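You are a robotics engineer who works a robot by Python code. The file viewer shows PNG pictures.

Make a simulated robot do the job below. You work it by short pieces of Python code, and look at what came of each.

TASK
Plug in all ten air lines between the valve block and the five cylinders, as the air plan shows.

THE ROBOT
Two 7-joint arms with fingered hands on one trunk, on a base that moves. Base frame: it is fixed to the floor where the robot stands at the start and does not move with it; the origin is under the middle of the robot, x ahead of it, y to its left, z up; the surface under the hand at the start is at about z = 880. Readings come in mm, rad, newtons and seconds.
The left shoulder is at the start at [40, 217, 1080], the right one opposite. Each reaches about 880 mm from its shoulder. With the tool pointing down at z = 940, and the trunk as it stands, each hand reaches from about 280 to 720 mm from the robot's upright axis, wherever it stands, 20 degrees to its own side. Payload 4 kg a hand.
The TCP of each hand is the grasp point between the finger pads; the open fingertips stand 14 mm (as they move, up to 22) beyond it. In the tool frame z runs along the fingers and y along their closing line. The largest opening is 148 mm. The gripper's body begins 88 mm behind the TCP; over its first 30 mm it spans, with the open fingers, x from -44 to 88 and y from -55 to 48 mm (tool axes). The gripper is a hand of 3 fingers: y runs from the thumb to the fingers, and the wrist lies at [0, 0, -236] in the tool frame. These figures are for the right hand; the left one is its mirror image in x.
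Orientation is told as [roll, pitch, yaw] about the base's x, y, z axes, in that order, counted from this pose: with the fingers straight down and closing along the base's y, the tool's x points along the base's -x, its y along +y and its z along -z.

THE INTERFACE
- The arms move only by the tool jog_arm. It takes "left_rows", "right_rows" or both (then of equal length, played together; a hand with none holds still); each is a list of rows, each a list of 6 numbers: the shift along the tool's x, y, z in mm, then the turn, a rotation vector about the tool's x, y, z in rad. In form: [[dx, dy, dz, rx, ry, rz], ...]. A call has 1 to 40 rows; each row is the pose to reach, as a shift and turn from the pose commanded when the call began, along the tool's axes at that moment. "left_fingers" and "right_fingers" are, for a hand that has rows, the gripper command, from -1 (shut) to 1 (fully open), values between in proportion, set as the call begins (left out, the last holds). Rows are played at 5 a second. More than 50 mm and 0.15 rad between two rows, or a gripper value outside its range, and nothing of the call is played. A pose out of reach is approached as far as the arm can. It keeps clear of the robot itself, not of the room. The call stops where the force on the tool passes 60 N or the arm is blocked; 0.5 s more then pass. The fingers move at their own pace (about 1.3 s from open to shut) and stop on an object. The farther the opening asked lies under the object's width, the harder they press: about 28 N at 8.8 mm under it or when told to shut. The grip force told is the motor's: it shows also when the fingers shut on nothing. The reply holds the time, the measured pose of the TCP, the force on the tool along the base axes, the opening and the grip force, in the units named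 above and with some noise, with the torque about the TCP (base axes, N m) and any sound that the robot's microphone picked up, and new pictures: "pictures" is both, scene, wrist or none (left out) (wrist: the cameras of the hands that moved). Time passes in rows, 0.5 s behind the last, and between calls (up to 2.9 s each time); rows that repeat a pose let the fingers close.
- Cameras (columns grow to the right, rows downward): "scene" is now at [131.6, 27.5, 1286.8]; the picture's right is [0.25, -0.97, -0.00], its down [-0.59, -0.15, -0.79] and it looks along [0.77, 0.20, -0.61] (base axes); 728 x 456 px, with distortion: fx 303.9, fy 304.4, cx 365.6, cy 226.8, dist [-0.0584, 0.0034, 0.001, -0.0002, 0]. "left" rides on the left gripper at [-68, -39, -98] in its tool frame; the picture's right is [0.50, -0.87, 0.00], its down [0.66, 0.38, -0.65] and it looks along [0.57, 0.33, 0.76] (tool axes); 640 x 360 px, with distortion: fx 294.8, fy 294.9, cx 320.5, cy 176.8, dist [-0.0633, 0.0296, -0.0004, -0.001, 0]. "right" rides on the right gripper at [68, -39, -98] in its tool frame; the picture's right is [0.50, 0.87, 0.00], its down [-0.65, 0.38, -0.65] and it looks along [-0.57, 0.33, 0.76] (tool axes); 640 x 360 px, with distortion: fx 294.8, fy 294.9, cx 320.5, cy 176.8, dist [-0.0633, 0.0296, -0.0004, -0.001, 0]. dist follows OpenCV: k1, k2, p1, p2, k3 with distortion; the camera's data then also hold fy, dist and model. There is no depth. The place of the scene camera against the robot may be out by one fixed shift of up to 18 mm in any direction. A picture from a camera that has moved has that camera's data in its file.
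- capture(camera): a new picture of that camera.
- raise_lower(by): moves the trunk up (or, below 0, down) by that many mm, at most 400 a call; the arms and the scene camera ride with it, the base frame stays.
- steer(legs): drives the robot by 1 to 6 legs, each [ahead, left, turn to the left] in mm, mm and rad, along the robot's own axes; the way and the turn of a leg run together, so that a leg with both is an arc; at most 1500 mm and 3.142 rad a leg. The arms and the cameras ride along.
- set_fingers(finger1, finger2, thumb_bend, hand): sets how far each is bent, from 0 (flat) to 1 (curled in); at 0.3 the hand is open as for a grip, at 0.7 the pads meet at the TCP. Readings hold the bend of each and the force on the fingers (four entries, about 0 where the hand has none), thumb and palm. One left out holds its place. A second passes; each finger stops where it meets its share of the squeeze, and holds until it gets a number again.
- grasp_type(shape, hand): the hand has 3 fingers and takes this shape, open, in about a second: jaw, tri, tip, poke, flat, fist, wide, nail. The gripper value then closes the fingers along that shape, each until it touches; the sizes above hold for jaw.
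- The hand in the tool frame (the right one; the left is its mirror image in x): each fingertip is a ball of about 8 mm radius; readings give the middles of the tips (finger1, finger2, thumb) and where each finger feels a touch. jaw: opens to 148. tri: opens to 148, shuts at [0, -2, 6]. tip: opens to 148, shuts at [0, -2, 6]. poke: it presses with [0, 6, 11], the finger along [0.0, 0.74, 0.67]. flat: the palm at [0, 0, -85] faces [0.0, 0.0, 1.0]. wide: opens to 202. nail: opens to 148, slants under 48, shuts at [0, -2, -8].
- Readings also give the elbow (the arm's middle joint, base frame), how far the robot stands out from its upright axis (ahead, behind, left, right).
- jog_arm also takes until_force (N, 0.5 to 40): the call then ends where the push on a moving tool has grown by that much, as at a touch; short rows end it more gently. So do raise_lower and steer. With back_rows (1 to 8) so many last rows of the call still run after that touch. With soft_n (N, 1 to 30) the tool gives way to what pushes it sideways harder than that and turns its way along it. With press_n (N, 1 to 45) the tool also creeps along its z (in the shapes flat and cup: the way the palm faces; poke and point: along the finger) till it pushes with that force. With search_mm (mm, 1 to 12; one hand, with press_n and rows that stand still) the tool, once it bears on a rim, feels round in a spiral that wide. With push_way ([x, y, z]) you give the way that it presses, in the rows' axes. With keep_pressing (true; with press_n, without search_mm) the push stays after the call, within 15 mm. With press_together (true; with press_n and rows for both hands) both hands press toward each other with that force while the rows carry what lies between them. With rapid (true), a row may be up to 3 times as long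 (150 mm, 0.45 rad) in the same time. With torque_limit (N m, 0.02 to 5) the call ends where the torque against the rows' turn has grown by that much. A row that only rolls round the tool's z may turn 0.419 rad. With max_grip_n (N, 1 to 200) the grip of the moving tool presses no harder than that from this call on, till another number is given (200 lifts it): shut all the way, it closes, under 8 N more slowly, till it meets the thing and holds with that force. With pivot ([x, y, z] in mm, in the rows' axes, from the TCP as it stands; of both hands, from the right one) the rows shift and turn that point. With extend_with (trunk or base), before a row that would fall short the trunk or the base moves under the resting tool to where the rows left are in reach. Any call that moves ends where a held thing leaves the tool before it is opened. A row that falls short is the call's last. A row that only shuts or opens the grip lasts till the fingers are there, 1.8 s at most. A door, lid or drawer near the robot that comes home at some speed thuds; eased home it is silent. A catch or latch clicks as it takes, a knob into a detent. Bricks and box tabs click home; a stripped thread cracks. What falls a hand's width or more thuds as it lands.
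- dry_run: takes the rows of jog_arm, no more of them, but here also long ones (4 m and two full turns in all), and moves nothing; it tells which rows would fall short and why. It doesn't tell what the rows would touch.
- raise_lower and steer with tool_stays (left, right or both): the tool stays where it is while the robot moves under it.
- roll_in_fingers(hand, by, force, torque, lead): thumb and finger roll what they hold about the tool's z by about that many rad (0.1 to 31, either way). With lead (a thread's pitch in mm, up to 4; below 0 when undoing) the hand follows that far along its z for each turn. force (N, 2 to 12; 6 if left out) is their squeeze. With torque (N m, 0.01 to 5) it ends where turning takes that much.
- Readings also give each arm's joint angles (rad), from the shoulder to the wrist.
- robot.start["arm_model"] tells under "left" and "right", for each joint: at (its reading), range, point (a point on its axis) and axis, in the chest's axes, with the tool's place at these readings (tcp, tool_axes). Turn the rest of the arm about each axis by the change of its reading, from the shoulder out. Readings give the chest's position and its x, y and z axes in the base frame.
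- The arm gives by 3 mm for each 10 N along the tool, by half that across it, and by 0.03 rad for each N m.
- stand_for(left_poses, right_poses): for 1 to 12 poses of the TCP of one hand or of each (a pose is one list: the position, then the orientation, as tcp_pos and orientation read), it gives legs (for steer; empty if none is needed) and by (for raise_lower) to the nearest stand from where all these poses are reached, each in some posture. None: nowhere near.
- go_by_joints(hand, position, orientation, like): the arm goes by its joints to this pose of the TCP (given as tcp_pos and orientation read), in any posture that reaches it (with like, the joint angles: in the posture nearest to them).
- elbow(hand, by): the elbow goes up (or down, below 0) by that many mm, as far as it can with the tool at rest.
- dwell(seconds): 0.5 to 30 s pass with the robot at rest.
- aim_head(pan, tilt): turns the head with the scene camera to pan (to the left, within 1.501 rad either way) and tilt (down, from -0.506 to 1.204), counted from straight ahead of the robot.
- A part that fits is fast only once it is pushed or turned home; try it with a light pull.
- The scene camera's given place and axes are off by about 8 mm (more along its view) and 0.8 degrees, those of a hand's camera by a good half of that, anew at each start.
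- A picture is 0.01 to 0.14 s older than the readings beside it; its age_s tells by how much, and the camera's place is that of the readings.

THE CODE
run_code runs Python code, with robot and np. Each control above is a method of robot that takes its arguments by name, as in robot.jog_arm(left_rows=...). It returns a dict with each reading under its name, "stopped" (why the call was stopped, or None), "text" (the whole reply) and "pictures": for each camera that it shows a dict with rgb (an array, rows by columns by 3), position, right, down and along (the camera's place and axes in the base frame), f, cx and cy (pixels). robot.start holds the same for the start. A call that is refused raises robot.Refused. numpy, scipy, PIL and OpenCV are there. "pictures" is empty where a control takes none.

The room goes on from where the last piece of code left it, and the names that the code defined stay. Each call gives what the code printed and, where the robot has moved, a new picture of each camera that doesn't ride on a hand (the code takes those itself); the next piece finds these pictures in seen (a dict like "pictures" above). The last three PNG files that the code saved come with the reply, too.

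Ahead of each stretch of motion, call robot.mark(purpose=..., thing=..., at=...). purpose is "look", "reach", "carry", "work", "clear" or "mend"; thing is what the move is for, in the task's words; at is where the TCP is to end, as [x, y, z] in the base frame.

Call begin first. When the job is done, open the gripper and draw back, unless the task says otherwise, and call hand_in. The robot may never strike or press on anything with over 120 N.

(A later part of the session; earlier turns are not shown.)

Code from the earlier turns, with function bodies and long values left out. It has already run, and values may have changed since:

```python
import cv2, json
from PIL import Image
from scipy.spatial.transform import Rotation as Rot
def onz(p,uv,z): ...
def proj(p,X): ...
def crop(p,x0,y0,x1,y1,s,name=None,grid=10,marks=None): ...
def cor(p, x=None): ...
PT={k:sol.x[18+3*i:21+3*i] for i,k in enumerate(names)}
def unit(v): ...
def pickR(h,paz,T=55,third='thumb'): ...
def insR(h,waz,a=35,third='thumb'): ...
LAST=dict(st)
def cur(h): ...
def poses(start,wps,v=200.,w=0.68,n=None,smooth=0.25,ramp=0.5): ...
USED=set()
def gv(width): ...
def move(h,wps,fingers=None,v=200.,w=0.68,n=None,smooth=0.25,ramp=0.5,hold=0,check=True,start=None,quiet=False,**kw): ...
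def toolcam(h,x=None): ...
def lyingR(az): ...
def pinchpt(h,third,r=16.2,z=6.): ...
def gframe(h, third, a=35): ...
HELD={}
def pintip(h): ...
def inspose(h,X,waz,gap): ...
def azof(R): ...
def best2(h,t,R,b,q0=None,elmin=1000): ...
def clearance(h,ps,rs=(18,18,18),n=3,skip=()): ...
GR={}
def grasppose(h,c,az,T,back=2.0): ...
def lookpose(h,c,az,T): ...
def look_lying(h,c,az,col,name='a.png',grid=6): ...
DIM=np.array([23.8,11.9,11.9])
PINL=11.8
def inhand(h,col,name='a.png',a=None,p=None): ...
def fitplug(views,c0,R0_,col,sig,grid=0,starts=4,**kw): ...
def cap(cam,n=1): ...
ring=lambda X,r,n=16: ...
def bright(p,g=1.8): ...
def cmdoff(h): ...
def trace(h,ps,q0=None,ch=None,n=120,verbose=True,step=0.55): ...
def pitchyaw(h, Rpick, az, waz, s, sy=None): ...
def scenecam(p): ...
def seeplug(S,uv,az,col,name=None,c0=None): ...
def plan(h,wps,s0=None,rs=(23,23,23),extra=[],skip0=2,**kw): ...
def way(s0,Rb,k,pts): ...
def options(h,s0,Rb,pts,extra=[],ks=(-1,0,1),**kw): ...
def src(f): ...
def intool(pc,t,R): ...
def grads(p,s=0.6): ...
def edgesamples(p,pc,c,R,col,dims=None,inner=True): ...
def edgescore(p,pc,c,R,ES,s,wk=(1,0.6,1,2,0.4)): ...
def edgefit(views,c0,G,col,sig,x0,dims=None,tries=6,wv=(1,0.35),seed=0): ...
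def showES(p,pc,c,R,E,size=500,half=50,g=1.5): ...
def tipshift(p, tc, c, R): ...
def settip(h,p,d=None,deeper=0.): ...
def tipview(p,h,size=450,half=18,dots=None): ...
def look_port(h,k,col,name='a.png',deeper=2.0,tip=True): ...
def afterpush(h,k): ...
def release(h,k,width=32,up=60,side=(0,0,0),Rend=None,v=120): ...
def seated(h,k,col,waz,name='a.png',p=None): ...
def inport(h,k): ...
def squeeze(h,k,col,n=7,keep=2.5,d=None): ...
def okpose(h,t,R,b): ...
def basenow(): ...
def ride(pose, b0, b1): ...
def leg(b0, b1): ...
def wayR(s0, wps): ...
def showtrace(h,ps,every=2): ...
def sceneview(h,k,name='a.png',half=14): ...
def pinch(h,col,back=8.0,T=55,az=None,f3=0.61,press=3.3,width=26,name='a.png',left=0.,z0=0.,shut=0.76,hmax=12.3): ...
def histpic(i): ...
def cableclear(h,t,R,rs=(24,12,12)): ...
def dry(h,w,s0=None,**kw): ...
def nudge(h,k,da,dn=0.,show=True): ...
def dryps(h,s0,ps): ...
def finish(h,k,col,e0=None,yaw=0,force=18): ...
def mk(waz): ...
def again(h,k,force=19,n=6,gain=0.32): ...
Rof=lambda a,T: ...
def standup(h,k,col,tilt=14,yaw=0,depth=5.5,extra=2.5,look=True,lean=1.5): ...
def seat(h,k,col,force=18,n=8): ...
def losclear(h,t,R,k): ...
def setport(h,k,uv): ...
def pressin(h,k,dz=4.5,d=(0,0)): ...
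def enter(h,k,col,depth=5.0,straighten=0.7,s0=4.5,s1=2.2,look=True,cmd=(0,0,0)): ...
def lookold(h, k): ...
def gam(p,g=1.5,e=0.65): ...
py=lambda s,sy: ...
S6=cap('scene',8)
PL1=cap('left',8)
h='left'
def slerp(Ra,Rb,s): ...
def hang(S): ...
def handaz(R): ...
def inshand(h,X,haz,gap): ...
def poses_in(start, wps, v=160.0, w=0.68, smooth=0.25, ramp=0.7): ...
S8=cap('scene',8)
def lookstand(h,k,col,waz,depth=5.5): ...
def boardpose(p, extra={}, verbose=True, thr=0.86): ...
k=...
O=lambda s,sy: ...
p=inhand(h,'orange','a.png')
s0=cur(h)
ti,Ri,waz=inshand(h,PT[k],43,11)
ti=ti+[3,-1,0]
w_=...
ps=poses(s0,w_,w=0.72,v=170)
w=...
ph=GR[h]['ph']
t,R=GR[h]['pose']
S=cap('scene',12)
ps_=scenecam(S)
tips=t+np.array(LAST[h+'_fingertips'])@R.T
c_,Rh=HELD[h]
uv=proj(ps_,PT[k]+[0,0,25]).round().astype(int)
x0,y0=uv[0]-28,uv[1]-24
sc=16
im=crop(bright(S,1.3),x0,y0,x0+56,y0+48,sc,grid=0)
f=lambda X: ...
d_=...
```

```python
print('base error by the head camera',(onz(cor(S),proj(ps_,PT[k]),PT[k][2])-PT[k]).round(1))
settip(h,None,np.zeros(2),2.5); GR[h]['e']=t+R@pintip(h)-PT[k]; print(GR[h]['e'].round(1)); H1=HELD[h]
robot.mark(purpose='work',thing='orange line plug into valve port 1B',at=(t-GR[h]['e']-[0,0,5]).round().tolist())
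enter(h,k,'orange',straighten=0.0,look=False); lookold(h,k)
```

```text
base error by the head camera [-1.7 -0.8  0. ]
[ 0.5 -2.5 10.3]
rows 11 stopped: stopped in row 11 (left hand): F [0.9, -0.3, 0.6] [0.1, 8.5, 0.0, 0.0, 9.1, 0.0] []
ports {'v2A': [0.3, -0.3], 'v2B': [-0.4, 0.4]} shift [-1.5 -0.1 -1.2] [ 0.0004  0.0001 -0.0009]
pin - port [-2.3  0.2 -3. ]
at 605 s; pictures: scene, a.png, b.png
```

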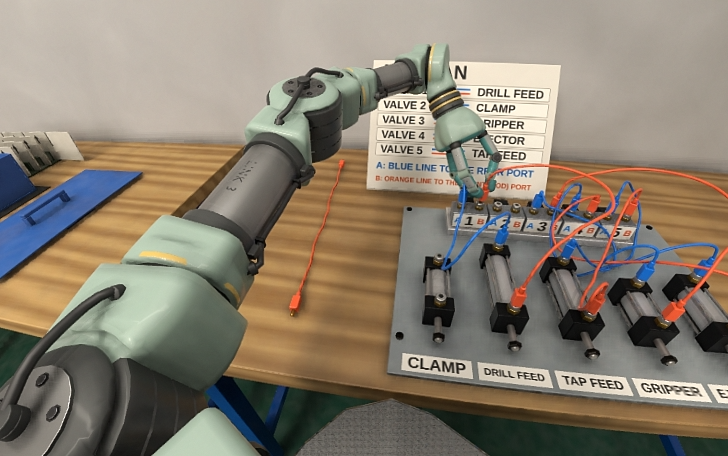

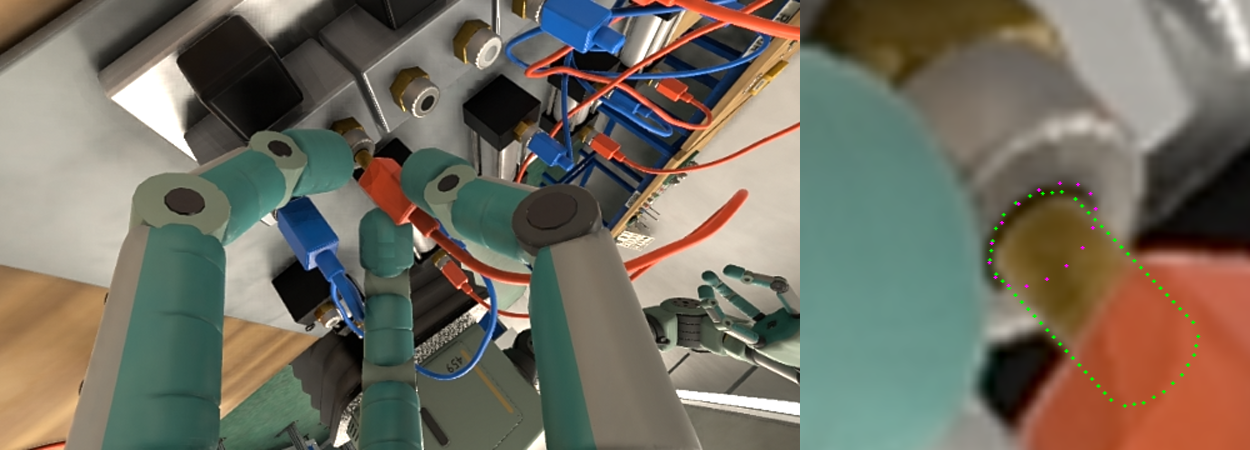

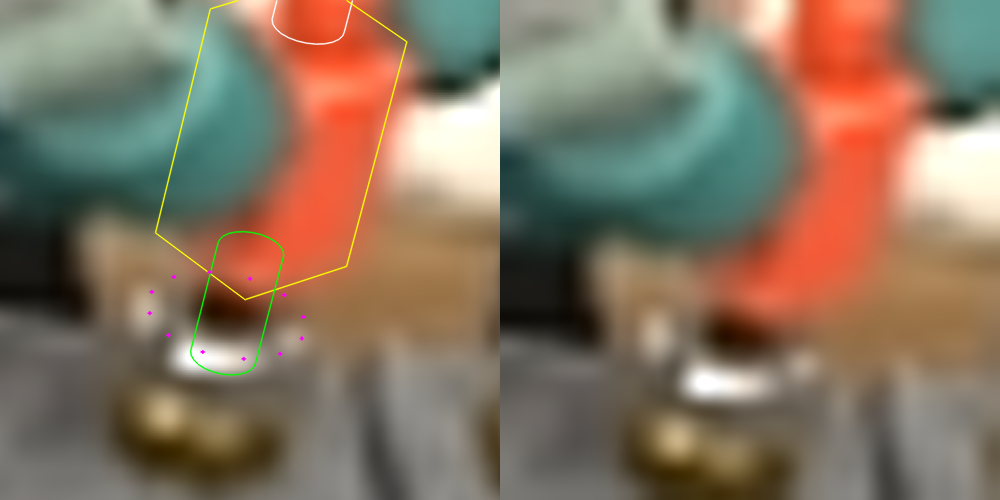

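```python
inport(h,k); GR[h]['e'][2]=-2.0
t,R=GR[h]['pose']; Rw=R@HELD[h][1]; wz=np.degrees(np.arctan2(Rw[1,2],Rw[0,2])); print(wz,handaz(R))
standup(h,k,'orange',depth=5.0,extra=2.2,yaw=43-wz,lean=0.8); inport(h,k)
```

```text
in the port: [-0.   0.3 -1.2] moved along the view -2.9
28.964725756759794 42.997783767782366
shift of the pinch [ 1.  -0.2 -5.2] waz 29
stopped: None F [0.2, -1.7, 4.9] [0.0, 8.7, 0.0, 0.0, 10.2, 0.1] []
pinch in plug frame [-4.5  0.8  1.9] turn [ 0.14 -0.2  -0.01] third [ 8.9  3.  27.8] pair gap 24.7 pin [-4.5  3.4 31.2]  197.5
ports {'c1r': [-0.1, 0.3], 'v2A': [0.2, -0.1], 'v2B': [-0.2, -0.0]} shift [-0.3  0.2 -0.4] [ 0.0013  0.0012 -0.0009]
pin - port [ 1.5  0.7 -3.6] axis [ 0.156  0.108 -0.982] tilt 14.0 port seen False
in the port: [ 0.1  0.8 -5.4] moved along the view 2.4
at 608 s; pictures: scene, a.png
```

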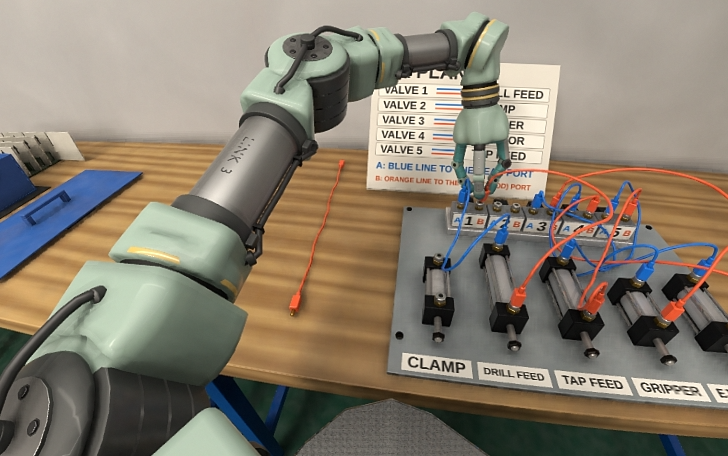

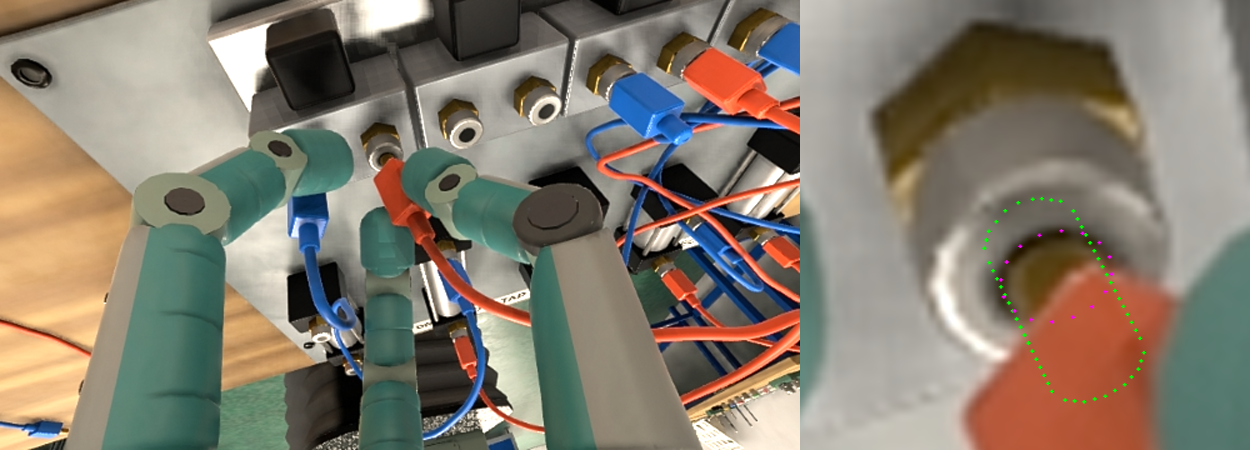

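```python
seat(h,k,'orange',force=19,n=7); print(k in USED)
```

```text
pinch - port [-4.3 -3.3 25.1] shift [1.7 1. ] 1.4
stopped: None F [1.6, -0.5, -1.3] [13.0, 16.7, 0.0, 0.1, 19.1, 0.0] [[-3.4, 1.8, 4.2], [10.4, 9.6, 5.5], [0.2, -9.8, 6.3]] []
tips - port [[8.9, 5.1, 22.8], [-6.3, 9.5, 23.4], [7.9, -7.2, 22.9]] cmd [ 0.6 -0.7  1.1]
stopped: None t 611.5 dz -6.9 F [3.6, 2.4, 13.6] [22.6, 27.6, 0.0, 0.1, 30.4, 0.1] ['heard: snap']
tips - port [[9.3, 5.6, 15.2], [-4.9, 11.6, 14.3], [10.1, -5.5, 15.8]] cmd [ 0.3 -0.4 -7.9]
True
at 612 s; pictures: scene, a.png
```

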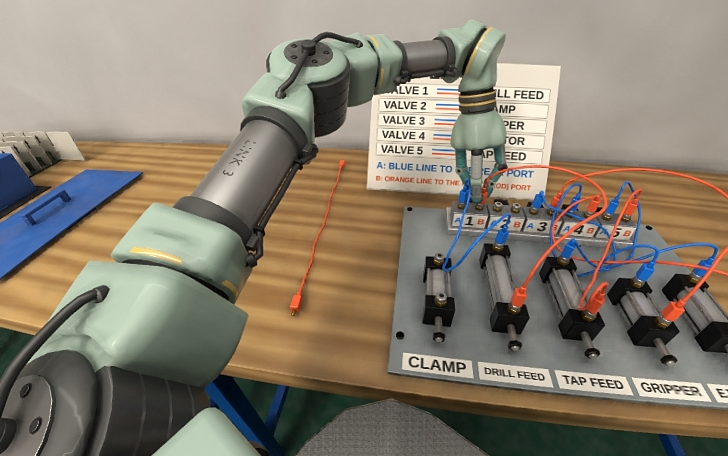

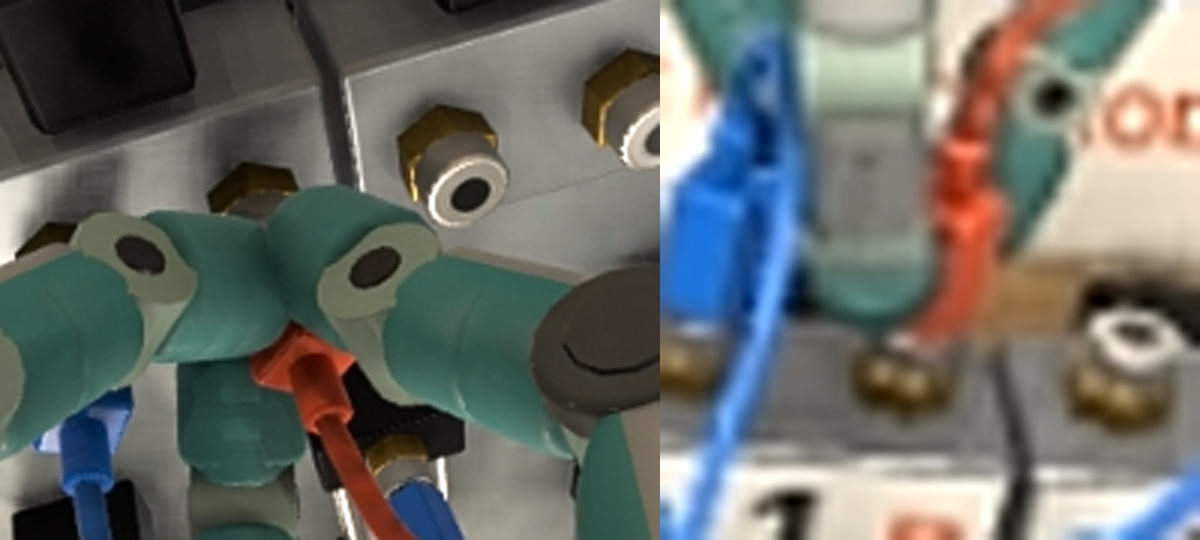

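```python
robot.mark(purpose='clear',thing='orange line plug in valve port 1B',at=[768,290,1062])
r=release(h,k,width=24,up=92,side=(4,8,0))
seated(h,k,'orange',35)
c,az=seeplug(S6,(22,268),180,'blue'); c2_,R2_,info=fitplug([(PL1,cor(PL1))],c,lyingR(az),'blue',[6,6,.3,.02,.02,.35]); print(c2_.round(1),azof(R2_)); c=c2_; az=(az%360+azof(R2_)%360)/2
s0=cur(h); T=54; tl,Rl=lookpose(h,c,az,T); tg,Rg=grasppose(h,c,az,T,8)
pts=[((700,480,1100),0.35),(tl+[35,-40,90],0.9),(tl,1)]
options(h,s0,Rl,pts,extra=[(tg,Rg)],w=0.72)
w=way(s0,Rl,0,pts); ps=plan(h,w,s0,extra=[(tg,Rg)],w=0.72); showtrace(h,ps,3)
Image.fromarray(crop(bright(S8,1.2),0,110,300,300,4)).save('b.png')
```

```text
stopped: None t 613.8 F [0.5, 0.4, -1.5] [0.0, 0.1, 0.1, 0.0, 0.0, 0.1] []
gap under the plug [0.1 0.2 2. ] {'x': [-1.99, 0.08, 0.22, -0.11, -0.03, -0.02], 'n': '', 'rms': 162.8}
plug [516.8 753.  885.5] az -177.1 64.8
[515.3 753.  885.5] -178.96322677461043
k 0 twist -2.5 rows 22 no continuous way; breaks at 16
k 1 twist 3.8 rows 30 no continuous way; breaks at 13
rows 22 [(0.6, 'table', 'th', 20), (76.0, 'plug v1A', 'th', 0), (83.0, 'plug v1B', 'th', 0)]
no continuous way; breaks at 16
left hand would fall short: row 17, 18, 19, 20, 21, 22, 23 (row 17: joint 3, 6 at its end (1 is at the shoulder); short by 18.0 mm and 0.087 rad; another posture of the arm reaches the last pose; with extend_with the robot looks for a place from which the rows are in reach)
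no continuous way; breaks at 16
at 614 s; pictures: scene, a.png, b.png
```

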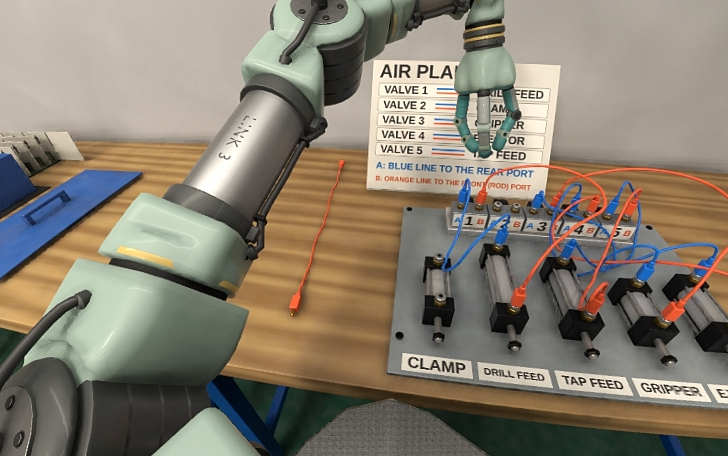

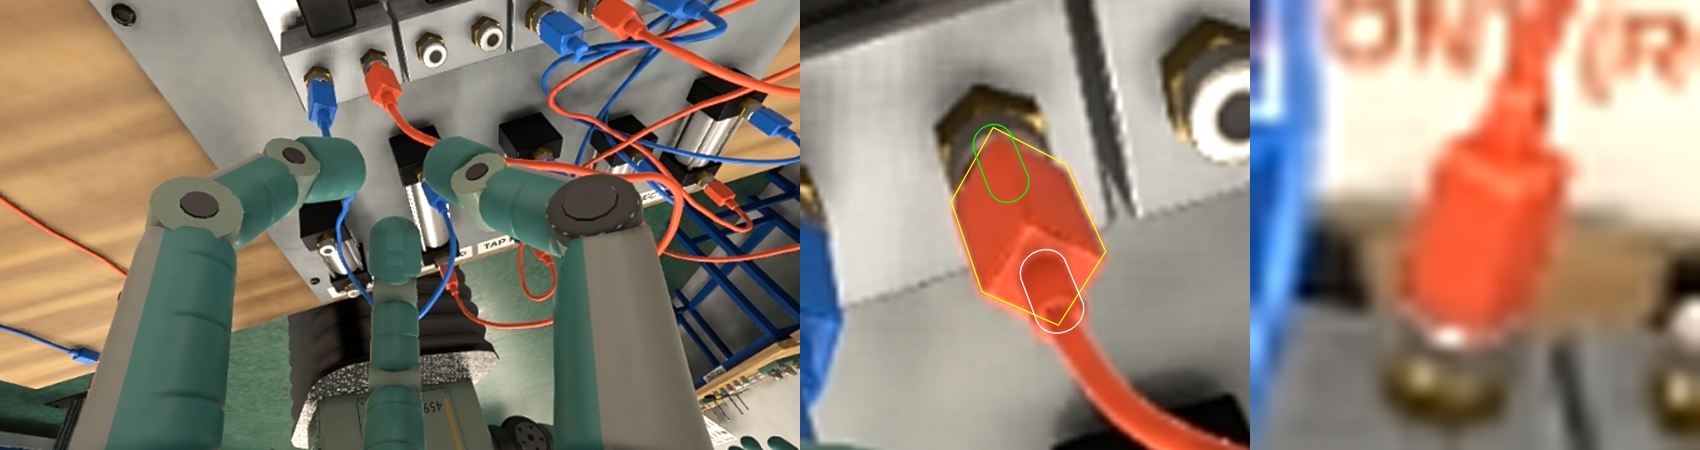

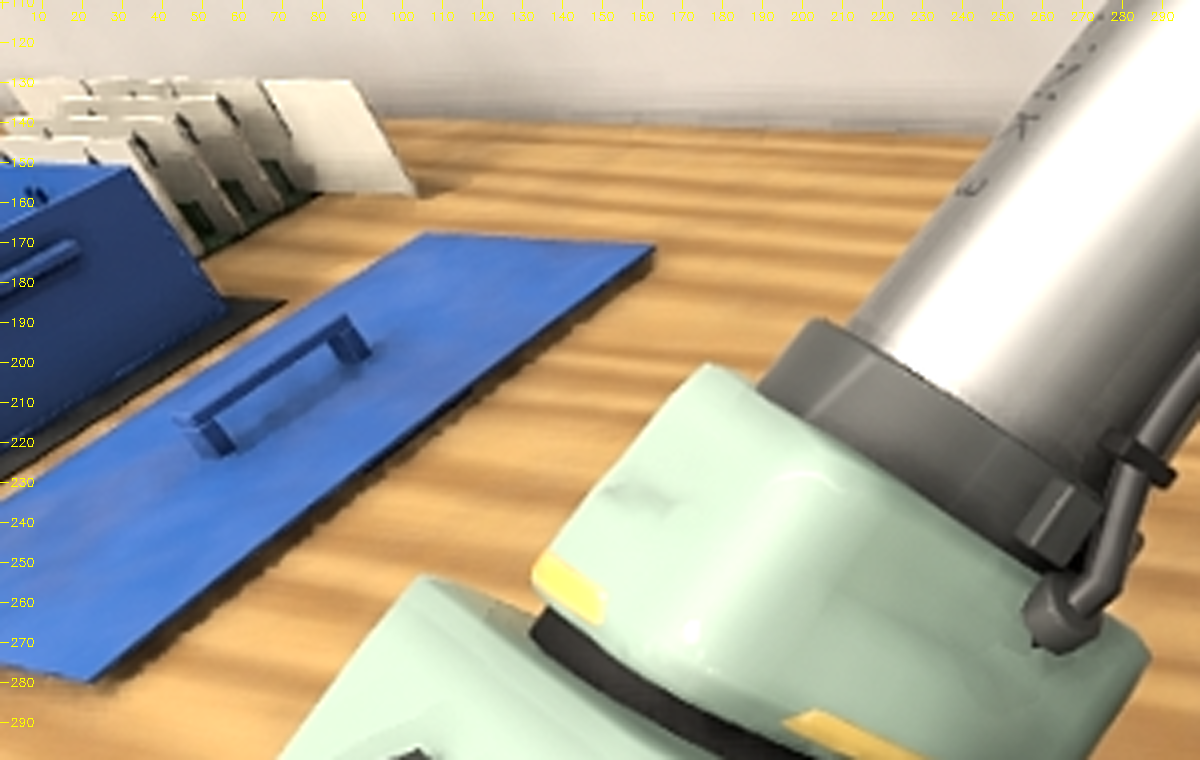

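```python
print(best2(h,tg,Rg,[*basenow(),-2])); print(best2(h,tl,Rl,[*basenow(),-2]))
for T in (54,50,46):
    tl,Rl=lookpose(h,c,az,T); tg,Rg=grasppose(h,c,az,T,8); print('T',T,okpose(h,tl,Rl,None),okpose(h,tg,Rg,None))
    for nm,wp in {'a':[((700,480,1075),insR(h,100,0,'f1')),((590,640,1000),insR(h,160,-22,'f1')),(tl+[10,-25,22],pickR(h,az-4,T-6,'f1')),(tl,Rl)],
                  'b':[((690,480,1075),insR(h,110,0,'f1')),((570,620,990),insR(h,175,-15,'f1')),(tl+[0,-40,15],pickR(h,az,T-12,'f1')),(tl,Rl)]}.items():
        w=wayR(s0,wp); ps=poses(s0,w,w=0.72); print(nm,len(ps),end=' '); trace(h,ps+[(tg,Rg)]); print('   ',dryps(h,s0,ps+[(tg,Rg)]))
```

```text
[+1] 0.65 [-0.0, 1.9, -0.5, 1.9, -1.5, 2.1, 0.9] E[520, 900, 1190] [-1] 0.49 [2.0, 0.3, 2.0, 1.9, -2.3, -1.6, -2.5] E[640, 540, 1200] D436
 [+1] 0.63 [-0.1, 1.9, -0.5, 1.8, -1.5, 2.2, 0.9] E[520, 890, 1190] [-1] 0.54 [2.0, 0.3, 2.0, 1.8, -2.3, -1.7, -2.5] E[630, 550, 1210] D448
T 54  0.1/-1.0  0.3/-1.0
a 22 no continuous way; breaks at 18
    left hand would fall short: row 19, 20, 21, 22, 23 (row 19: joint 3, 6 at its end (1 is at the shoulder); short by 16.0 mm and 0.07 rad; another posture of the 
b 24 no continuous way; breaks at 19
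    every row is in reach
T 50  0.3/-1.0  0.5/-1.0
a 22 no continuous way; breaks at 18
    left hand would fall short: row 19, 20, 21, 22, 23 (row 19: joint 3, 6 at its end (1 is at the shoulder); short by 14.0 mm and 0.052 rad; another posture of the
b 23 cost 1.25 end [ 0.8  1.7 -1.1  1.9 -1.9  2.5  1. ] elbow [ 494.  935. 1113.] min margin 0.06 (j6) elbow z options 1076..1298
    every row is in reach
T 46  0.4/-1.0  0.5/-1.0
a 22 no continuous way; breaks at 18
    left hand would fall short: row 19, 20, 21, 22, 23 (row 19: joint 3, 6 at its end (1 is at the shoulder); short by 13.0 mm and 0.052 rad; another posture of the
b 23 cost 1.14 end [ 0.9  1.8 -1.1  2.  -1.8  2.4  1. ] elbow [ 485.  940. 1118.] min margin 0.18 (j6) elbow z options 1068..1311
    every row is in reach
at 614 s; pictures: scene
```

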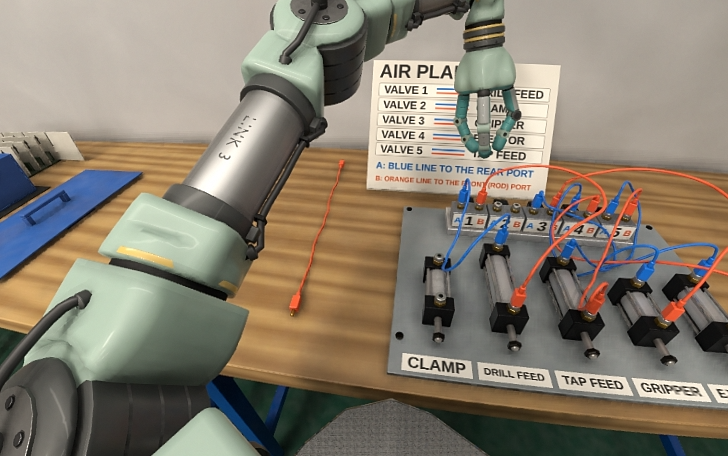

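```python
T=51; tl,Rl=lookpose(h,c,az,T); tg,Rg=grasppose(h,c,az,T,8)
wA=wayR(s0,[((690,480,1075),insR(h,112,0,'f1')),((570,610,985),insR(h,182,-15,'f1')),(tl+[0,-45,12],pickR(h,az+4,T-12,'f1')),(tl,Rl)]); psA=poses(s0,wA,w=0.72)
o_=trace(h,psA+[(tg,Rg)]); print(len(psA),dryps(h,s0,psA+[(tg,Rg)]),clearance(h,psA,(22,22,22)))
G=gframe(h,'f1',90-T); HELD[h]=(pinchpt(h,'f1',11.5)+G@[6,0,-1],G); k='c1r'; s1=(tg,Rg); Rp=Rg
def carry(s1,waz):
    ti,Ri=inspose(h,PT[k],waz,11); O=lambda s,sy:pitchyaw(h,s1[1],az%360,waz,s,sy)
    return wayR(s1,[(s1[0]+[0,-2,28],O(0.05,0)),((540,700,1070),O(0.45,0.5)),((565,630,1200),O(0.7,1)),((612,420,1090),O(1,1)),(ti+[0,8,40],Ri),(ti,Ri)])
for waz in (175,190,205):
    ps=poses(s1,carry(s1,waz),w=0.72); print(waz,len(ps),clearance(h,ps[3:],(24,12,12))); trace(h,ps,q0=o_[0][-1]); print(dryps(h,s0,psA[::2]+[psA[-1],s1]+ps))
```

```text
cost 1.96 end [ 0.3  1.8 -0.6  1.9 -1.6  2.3  1. ] elbow [ 504.  919. 1159.] min margin 0.05 (j6) elbow z options 1075..1295
24 every row is in reach [(18.5, 'table', 'th', 23), (61.6, 'plug v1A', 'f1', 0), (66.1, 'plug v1B', 'f1', 0)]
175 20 [(18.9, 'port c1r', 'f1', 16), (27.5, 'cyl1', 'f1', 16), (27.8, 'port c1f', 'f1', 16)]
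no continuous way; breaks at 18
left hand would fall short: row 33, 34 (row 33: joint 1, 2 at its end (1 is at the shoulder); short by 12.0 mm and 0.017 rad; another posture of the arm reaches
190 20 [(18.4, 'port c1r', 'f1', 16), (27.5, 'cyl1', 'f1', 16), (29.4, 'port c1f', 'f1', 16)]
no continuous way; breaks at 16
left hand would fall short: row 31, 32, 33, 34 (row 31: joint 2 at its end (1 is at the shoulder); short by 19.0 mm and 0.017 rad; another posture of the arm re
205 20 [(17.5, 'port c1r', 'f1', 16), (27.5, 'cyl1', 'f1', 16), (36.7, 'port c1f', 'f1', 16)]
no continuous way; breaks at 15
left hand would fall short: row 30, 31, 32, 33, 34 (row 30: joint 2, 6 at its end (1 is at the shoulder); short by 20.0 mm and 0.017 rad; another posture of the
at 614 s; pictures: scene
```

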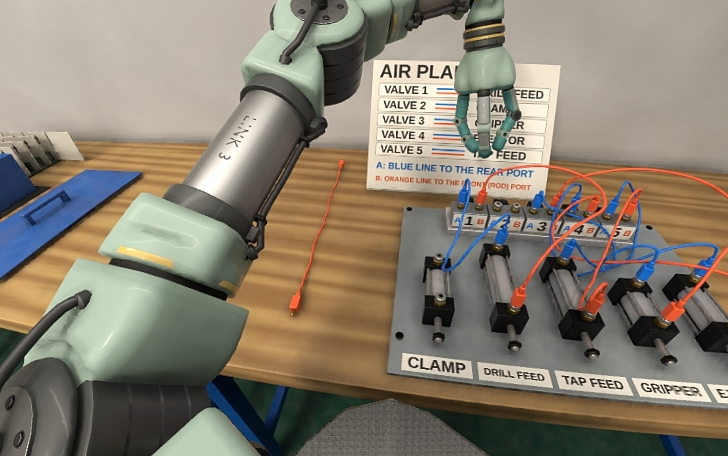

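```python
def carry(s1,waz,zt=1190):
    ti,Ri=inspose(h,PT[k],waz,11); O=lambda s,sy:pitchyaw(h,s1[1],az%360,waz,s,sy)
    return wayR(s1,[(s1[0]+[2,-6,26],O(0.05,0)),((545,670,960),O(0.25,0.5)),((585,585,1040),O(0.5,0.8)),((600,520,zt),O(0.7,1)),((618,410,1090),O(0.95,1)),(ti+[0,6,40],Ri),(ti,Ri)])
for T in (47,51):
    tl,Rl=lookpose(h,c,az,T); tg,Rg=grasppose(h,c,az,T,8); s1=(tg,Rg)
    G=gframe(h,'f1',90-T); HELD[h]=(pinchpt(h,'f1',11.5)+G@[6,0,-1],G)
    wA=wayR(s0,[((690,480,1075),insR(h,112,0,'f1')),((570,610,985),insR(h,182,-15,'f1')),(tl+[0,-45,12],pickR(h,az+4,T-12,'f1')),(tl,Rl)]); psA=poses(s0,wA,w=0.72); o_=trace(h,psA+[s1])
    for waz in (180,195):
        ps=poses(s1,carry(s1,waz),w=0.72); print(T,waz,len(ps),end=' '); trace(h,ps,q0=o_[0][-1]); print('   ',dryps(h,s0,psA[::2]+[psA[-1],s1]+ps))
print('far plug'); cf,azf=seeplug(cap('scene',6),(269,171),8,'blue')
for T in (50,55):
    tf,Rf=grasppose(h,cf,azf,T,8); print(best2(h,tf,Rf,[*basenow(),-2]))
```

```text
cost 1.53 end [ 0.5  1.8 -0.8  2.  -1.7  2.2  1. ] elbow [ 492.  929. 1154.] min margin 0.04 (j6) elbow z options 1067..1308
47 180 18 no continuous way; breaks at 15
    every row is in reach
47 195 19 cost 1.24 end [ 2.1  0.4 -1.8  2.2 -2.6  2.4  2.7] elbow [ 620.  536. 1236.] min margin 0.17 (j6) elbow z options 1210..1294
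    every row is in reach
cost 1.96 end [ 0.3  1.8 -0.6  1.9 -1.6  2.3  1. ] elbow [ 504.  919. 1159.] min margin 0.05 (j6) elbow z options 1075..1295
51 180 18 cost 1.34 end [ 2.   0.5 -1.7  2.3 -2.6  2.4  2.5] elbow [ 641.  579. 1208.] min margin 0.17 (j4) elbow z options 1181..1336
    every row is in reach
51 195 19 cost 1.36 end [ 2.   0.4 -1.7  2.2 -2.6  2.5  2.6] elbow [ 630.  549. 1221.] min margin 0.21 (j6) elbow z options 1195..1302
    every row is in reach
far plug
plug [989.  777.5 885.5] az 23.7 -33.4
 [+1] 0.41 [-0.7, 2.1, 0.0, 1.5, -2.4, 0.8, -0.5] E[600, 790, 1200] [-1] 0.59 [1.8, 0.2, 1.9, 1.5, -0.9, -0.6, 0.1] E[640, 510, 1140] D523
 [+1] 0.48 [1.9, 0.2, 2.1, 1.5, 2.3, 0.5, 2.5] E[640, 520, 1170] [-1] 0.57 [1.8, 0.2, 2.0, 1.5, -0.6, -0.6, -0.1] E[640, 500, 1140] D512
at 614 s; pictures: scene
```

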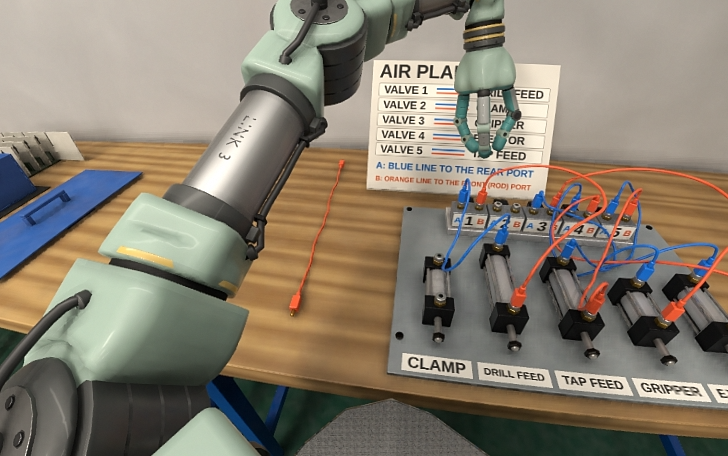

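```python
T=50; tl,Rl=lookpose(h,c,az,T); tg,Rg=grasppose(h,c,az,T,8)
wA=wayR(s0,[((690,480,1075),insR(h,112,0,'f1')),((570,610,985),insR(h,182,-15,'f1')),(tl+[0,-45,12],pickR(h,az+4,T-12,'f1')),(tl,Rl)])
robot.mark(purpose='reach',thing='near plug of the last blue line',at=tg.round().tolist())
r=move(h,wA,fingers=gv(28),w=0.72,start=s0)
c,az=look_lying(h,c,az,'blue')
```

```text
stopped: None | t 620.1 | chest [150.1, 468.3, 1084.0]
tcp_pos [536.2, 755.1, 919.9]; orientation [0.542, -0.729, 2.436]; ft_force [0.3, -0.2, -0.5]; wrist_torque [0.0, 0.0, -0.01]; grip_width 29.2; gripper_force 0.2; bend [0.63, 0.63, 0.62]; finger forces [0.0, 0.0, 0.1, 0.1, 0.0, 0.0]; fingertips [[-18.9, 11.5, 5.1], [19.0, 11.7, 6.3], [0.3, -22.6, 6.9]]; joint angles [1.307, 1.696, -1.382, 1.88, -2.182, 2.875, 0.707]; elbow [498.3, 935.1, 1093.7]
  * left joints allow a turn about the tool's z of: [3.84, -2.269]
plug [515.9 752.  885.7] az -178.8 {'x': [-0.59, 1.01, 0.27, -0.01, 0.0, -0.01], 'n': '', 'rms': 154.4}
at 620 s; pictures: scene, a.png
```

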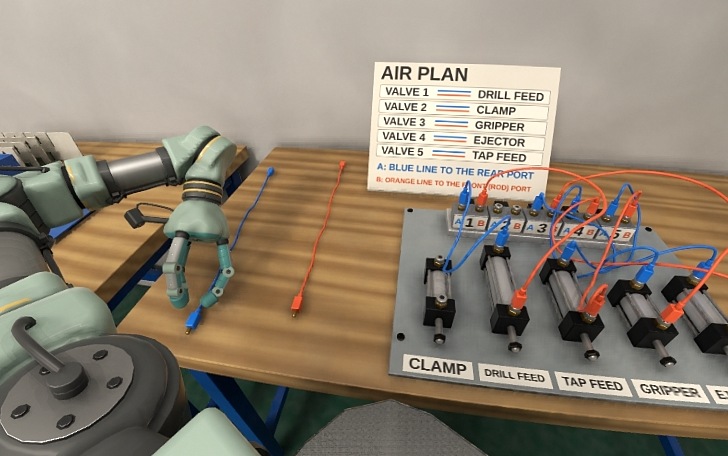

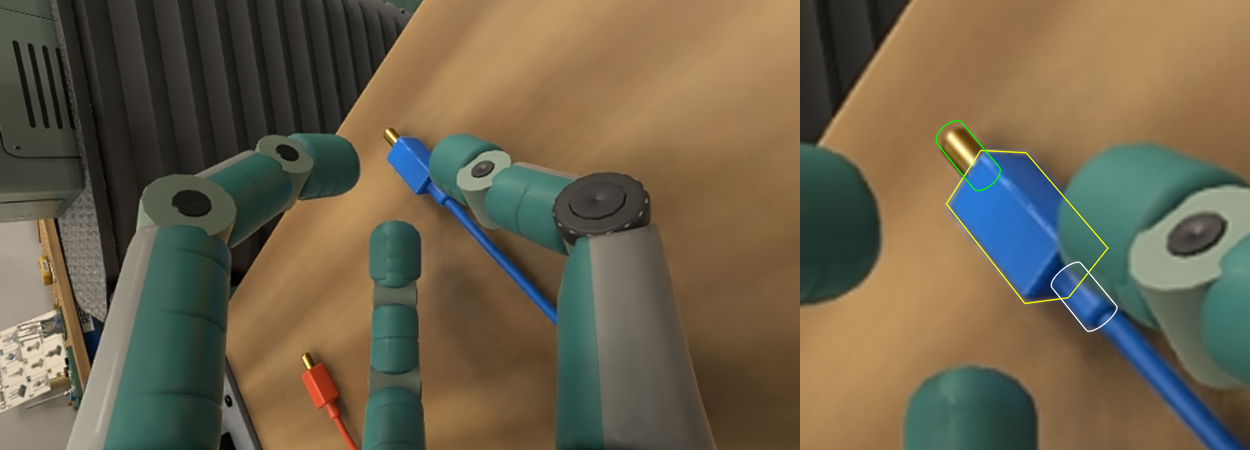

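```python
print([cmdoff(h).round(1) for i in range(3)], (tl-cur(h)[0]).round(1), Rot.from_matrix(Rl@cur(h)[1].T).as_rotvec().round(3)); d=robot.dry_run(left_rows=[[0]*6]); print(d['text'][:600])
```

```text
[array([ 0.1, -0.1, -0.7]), array([ 0.1, -0.1, -0.7]), array([ 0.1, -0.1, -0.7])] [-1.5 -2.1 -3. ] [ 0.001 -0.004  0.004]
every row is in reach
left fingertips at the last pose, as now bent (base frame): [[518.0, 754.0, 932.0], [539.0, 736.0, 907.0], [538.0, 774.0, 907.0]]
at 620 s; pictures: scene
```

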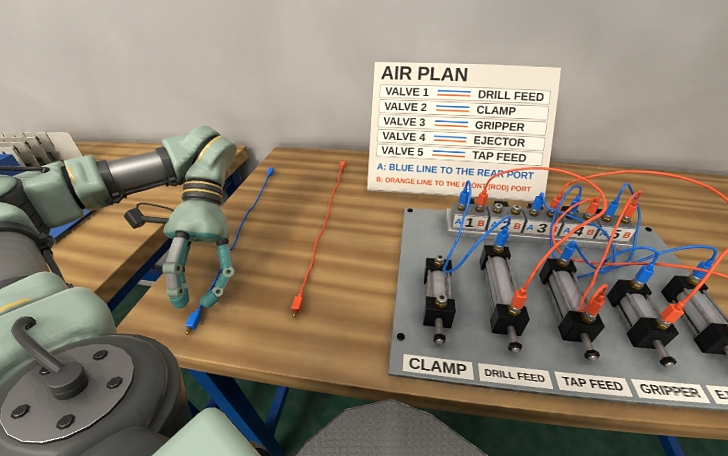

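```python
T=49; az=az%360; GR[h]['az']=az
p=pinch(h,'blue',back=7.5,T=T,width=24,press=3.3,shut=0.77)
print(LAST['left_joint angles'])
if p is not None:
    s0=cur(h)
    for waz in (180,190,200):
        ps=poses(s0,carry(s0,waz),w=0.72); print(waz,len(ps),clearance(h,ps[3:],(24,12,12))); trace(h,ps); print('   ',dryps(h,s0,ps))
```

```text
down None F [2.0, 5.2, 12.9] [0.0, 0.8, 0.0, 0.0, 12.1, 0.1] tip heights [9.2 9.3] [None, [24.2, 9.0, 11.1], [5.1, -19.7, 14.3]]
shut F [1.0, -0.5, 2.9] [0.1, 8.9, 0.0, 0.0, 12.1, 0.1] [[-22.3, 12.1, 5.4], [12.2, 11.4, 5.6], [0.0, -9.2, 6.2]]
pinch in plug frame [-4.8  0.7  0.5] turn [ 0.01 -0.    0.08] third [14.2 -5.2 23.6] pair gap 23.9 pin [-9.  11.7 27.7]  162.7
[1.358, 1.716, -1.504, 1.957, -1.984, 2.592, 0.946]
180 18 [(17.0, 'port c1r', 'f1', 14), (26.1, 'port c1f', 'f1', 14), (26.4, 'cyl1', 'f1', 14)]
cost 1.42 end [ 2.   0.4 -1.8  2.3 -2.6  2.4  2.5] elbow [ 635.  560. 1225.] min margin 0.01 (j6) elbow z options 1198..1348
    every row is in reach
190 18 [(17.0, 'port c1r', 'f1', 14), (26.4, 'cyl1', 'f1', 14), (27.0, 'port c1f', 'f1', 14)]
no continuous way; breaks at 13
    every row is in reach
200 19 [(16.7, 'port c1r', 'f1', 15), (26.4, 'cyl1', 'f1', 15), (30.5, 'port c1f', 'f1', 15)]
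cost 0.81 end [ 2.   0.3 -1.8  2.1 -2.6  2.5  2.6] elbow [ 622.  524. 1232.] min margin 0.20 (j6) elbow z options 1207..1309
    every row is in reach
at 623 s; pictures: scene, a.png
```

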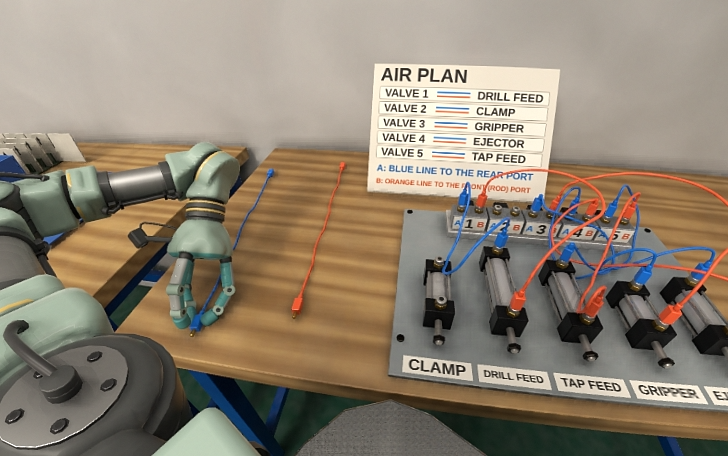

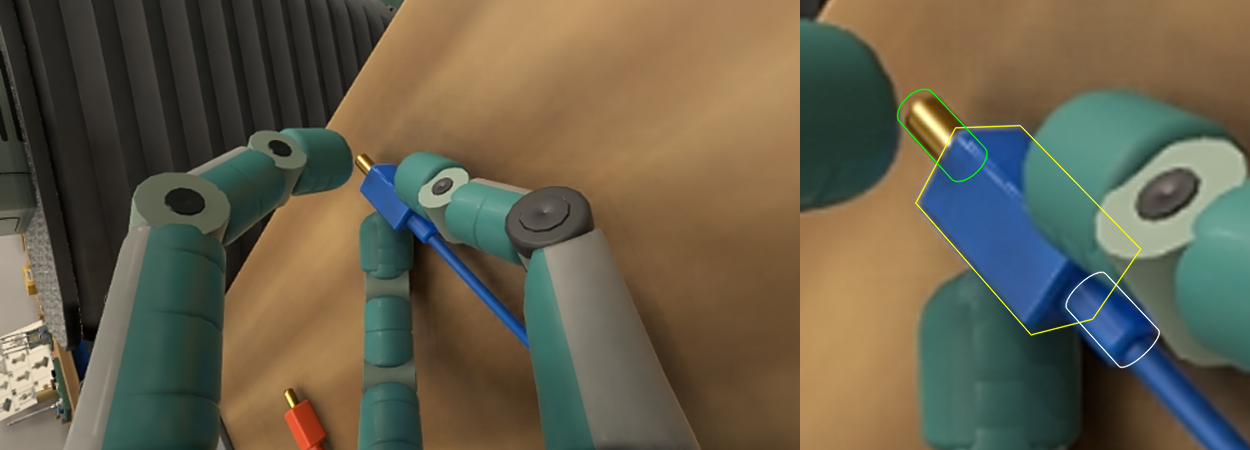

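```python
waz=199; w=carry(s0,waz); H1=HELD[h]
robot.mark(purpose='carry',thing='blue line plug to the rear port of CLAMP',at=w[-1][0].round().tolist())
r=move(h,w,w=0.72,v=185,start=s0)
look_port(h,k,'blue',deeper=0.7)
```

```text
stopped: None | t 628.3 | chest [151.6, 465.2, 1086.9]
tcp_pos [610.0, 369.5, 985.4]; orientation [-0.486, 0.552, 2.792]; ft_force [0.1, -0.4, -0.1]; wrist_torque [-0.02, 0.02, 0.01]; grip_width 16.6; gripper_force 8.1; bend [0.61, 0.66, 0.69]; finger forces [0.0, 7.9, 0.0, 0.0, 7.8, 0.0]; fingertips [[-22.3, 12.1, 5.4], [11.8, 10.8, 5.1], [-0.2, -9.7, 5.9]]; joint angles [2.07, 0.34, -1.874, 2.149, -2.438, 2.412, 2.723]; elbow [617.9, 528.0, 1249.8]
  * left_touch: [-, [8.8, 5.8, 6.1], [2.7, -5.9, 6.2]]
  * left joints allow a turn about the tool's z of: [6.109, -0.524]
pinch in plug frame [-5.   0.7  1.7] turn [ 0.05 -0.04  0.12] third [15.1 -4.7 23.9] pair gap 23.8 pin [-8.7 12.3 27.3]  206.3
ports {'v2B': [-0.2, 0.1]} shift [-1.  -1.8 -0. ] [-0.0002  0.0002 -0.002 ]
tip (-1.5, -0.2, [-1.6, 0.4, 3.4]) pin - port [ 2.7 -3.3 10.8] axis [-0.029 -0.054 -0.998] tilt 41.0 port seen False
at 628 s; pictures: scene, a.png
```

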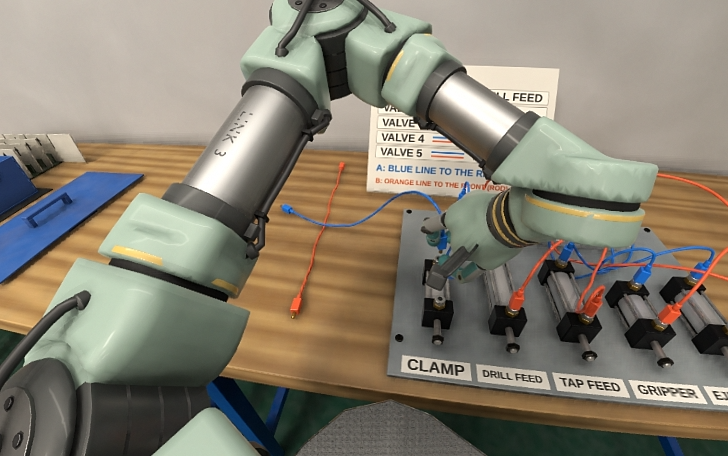

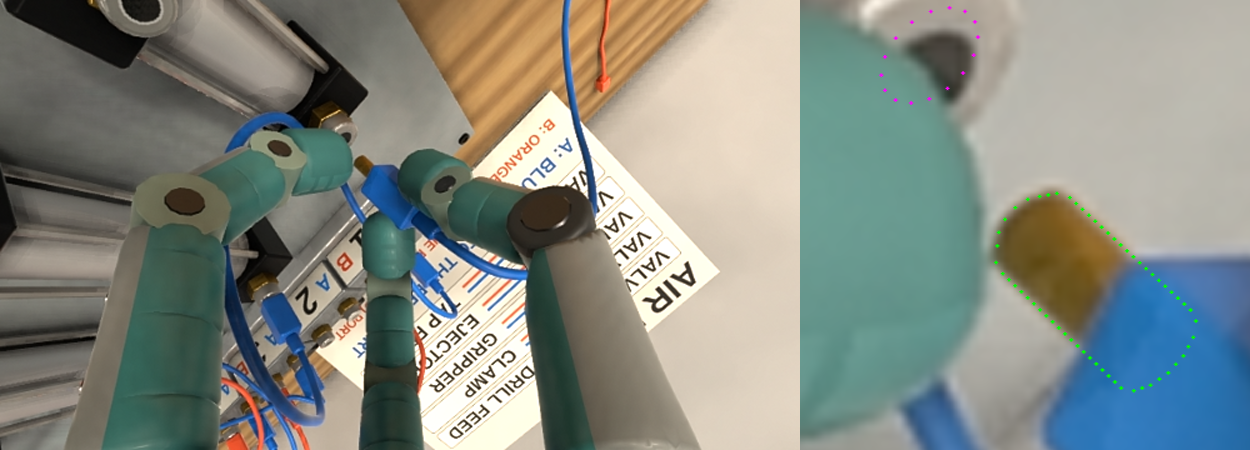

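```python
uv=proj(toolcam(h),pintip(h))+np.array([-96,-149])/8.65
setport(h,k,uv); nudge(h,k,0.2,0.1,show=False); t,R=GR[h]['pose']
Image.fromarray(tipview(GR[h]['ph'],h,600,28,(ring(PT[k],3.3,16)-t)@R)).save('b.png')
robot.mark(purpose='work',thing='blue line plug into the rear port of CLAMP',at=(t-GR[h]['e']-[0,0,5]).round().tolist())
enter(h,k,'blue',straighten=0.4); inport(h,k)
```

```text
ports {'v2B': [-0.1, 0.3], 'c1r': [0.1, -0.2]} shift [-2.1 -0.8  0. ] [-0.0006 -0.0005 -0.0024]
pin - port [ 1.6 -2.3 10.8]
pin - port [ 1.5 -2.2 10.8]
rows 12 stopped: stopped in row 12 (left hand): F [-0.9, 2.2, 2.1] [0.0, 9.0, 0.0, 0.0, 11.3, 0.0] []
pinch in plug frame [-5.2  0.4  1.5] turn [ 0.06 -0.12  0.09] third [15.7 -5.2 22. ] pair gap 22.1 pin [-11.   13.8  26.5]  173.1
ports {'c1f': [0.1, -0.0], 'v2A': [0.0, -0.2], 'v2B': [-0.2, 0.3]} shift [-0.6  0.1  0. ] [ 0.0003  0.0001 -0.0035]
pin - port [-0.8  0.4 -3.3] axis [-0.099 -0.016 -0.995] tilt 43.0 port seen False
in the port: [ 0.   0.2 -3.9] moved along the view 1.0
at 631 s; pictures: scene, b.png, a.png
```

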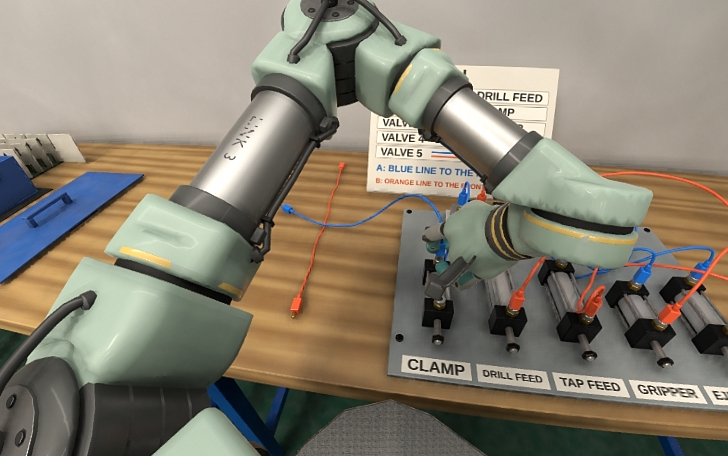

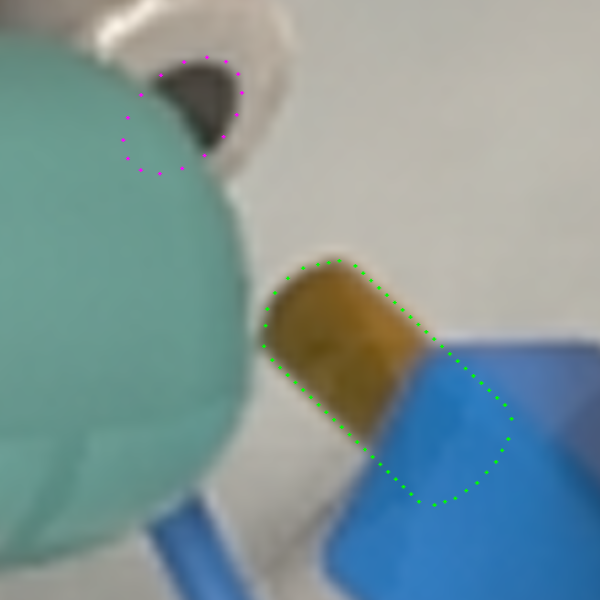

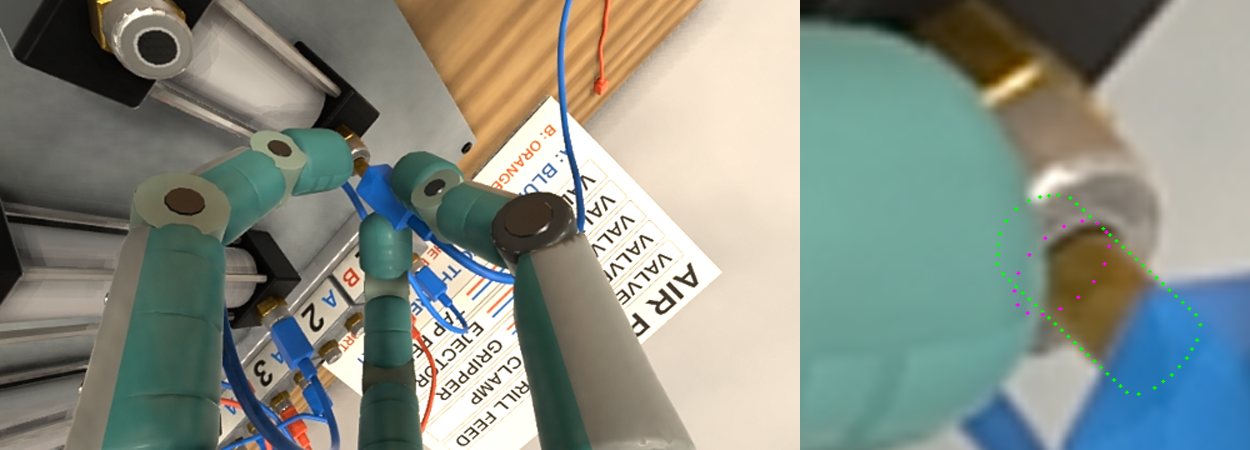

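```python
GR[h]['e'][2]=-3.0
standup(h,k,'blue',depth=5.0,extra=2.2,lean=0.3); inport(h,k); print(LAST['left_fingertips'])
```

```text
shift of the pinch [-3.1 -1.6 -4.2] waz -163
stopped: None F [0.5, 4.1, 2.7] [0.1, 9.4, 0.0, 0.0, 12.8, 0.0] []
pinch in plug frame [-4.   0.2  2.5] turn [-0.02 -0.06 -0.  ] third [ 4.2 -5.1 30.4] pair gap 22.3 pin [ 0.   4.5 33.2]  124.6
ports {} shift [-1.  -0.5  0. ] [0. 0. 0.]
pin - port [-0.5 -1.7 -6.1] axis [-0.057 -0.013 -0.998] tilt 14.0 port seen False
in the port: [-0.9 -1.5 -5.7] moved along the view -0.6
[[-22.3, 12.1, 5.4], [11.7, 11.0, 5.1], [-0.8, -7.4, 7.1]]
at 633 s; pictures: scene, a.png
```

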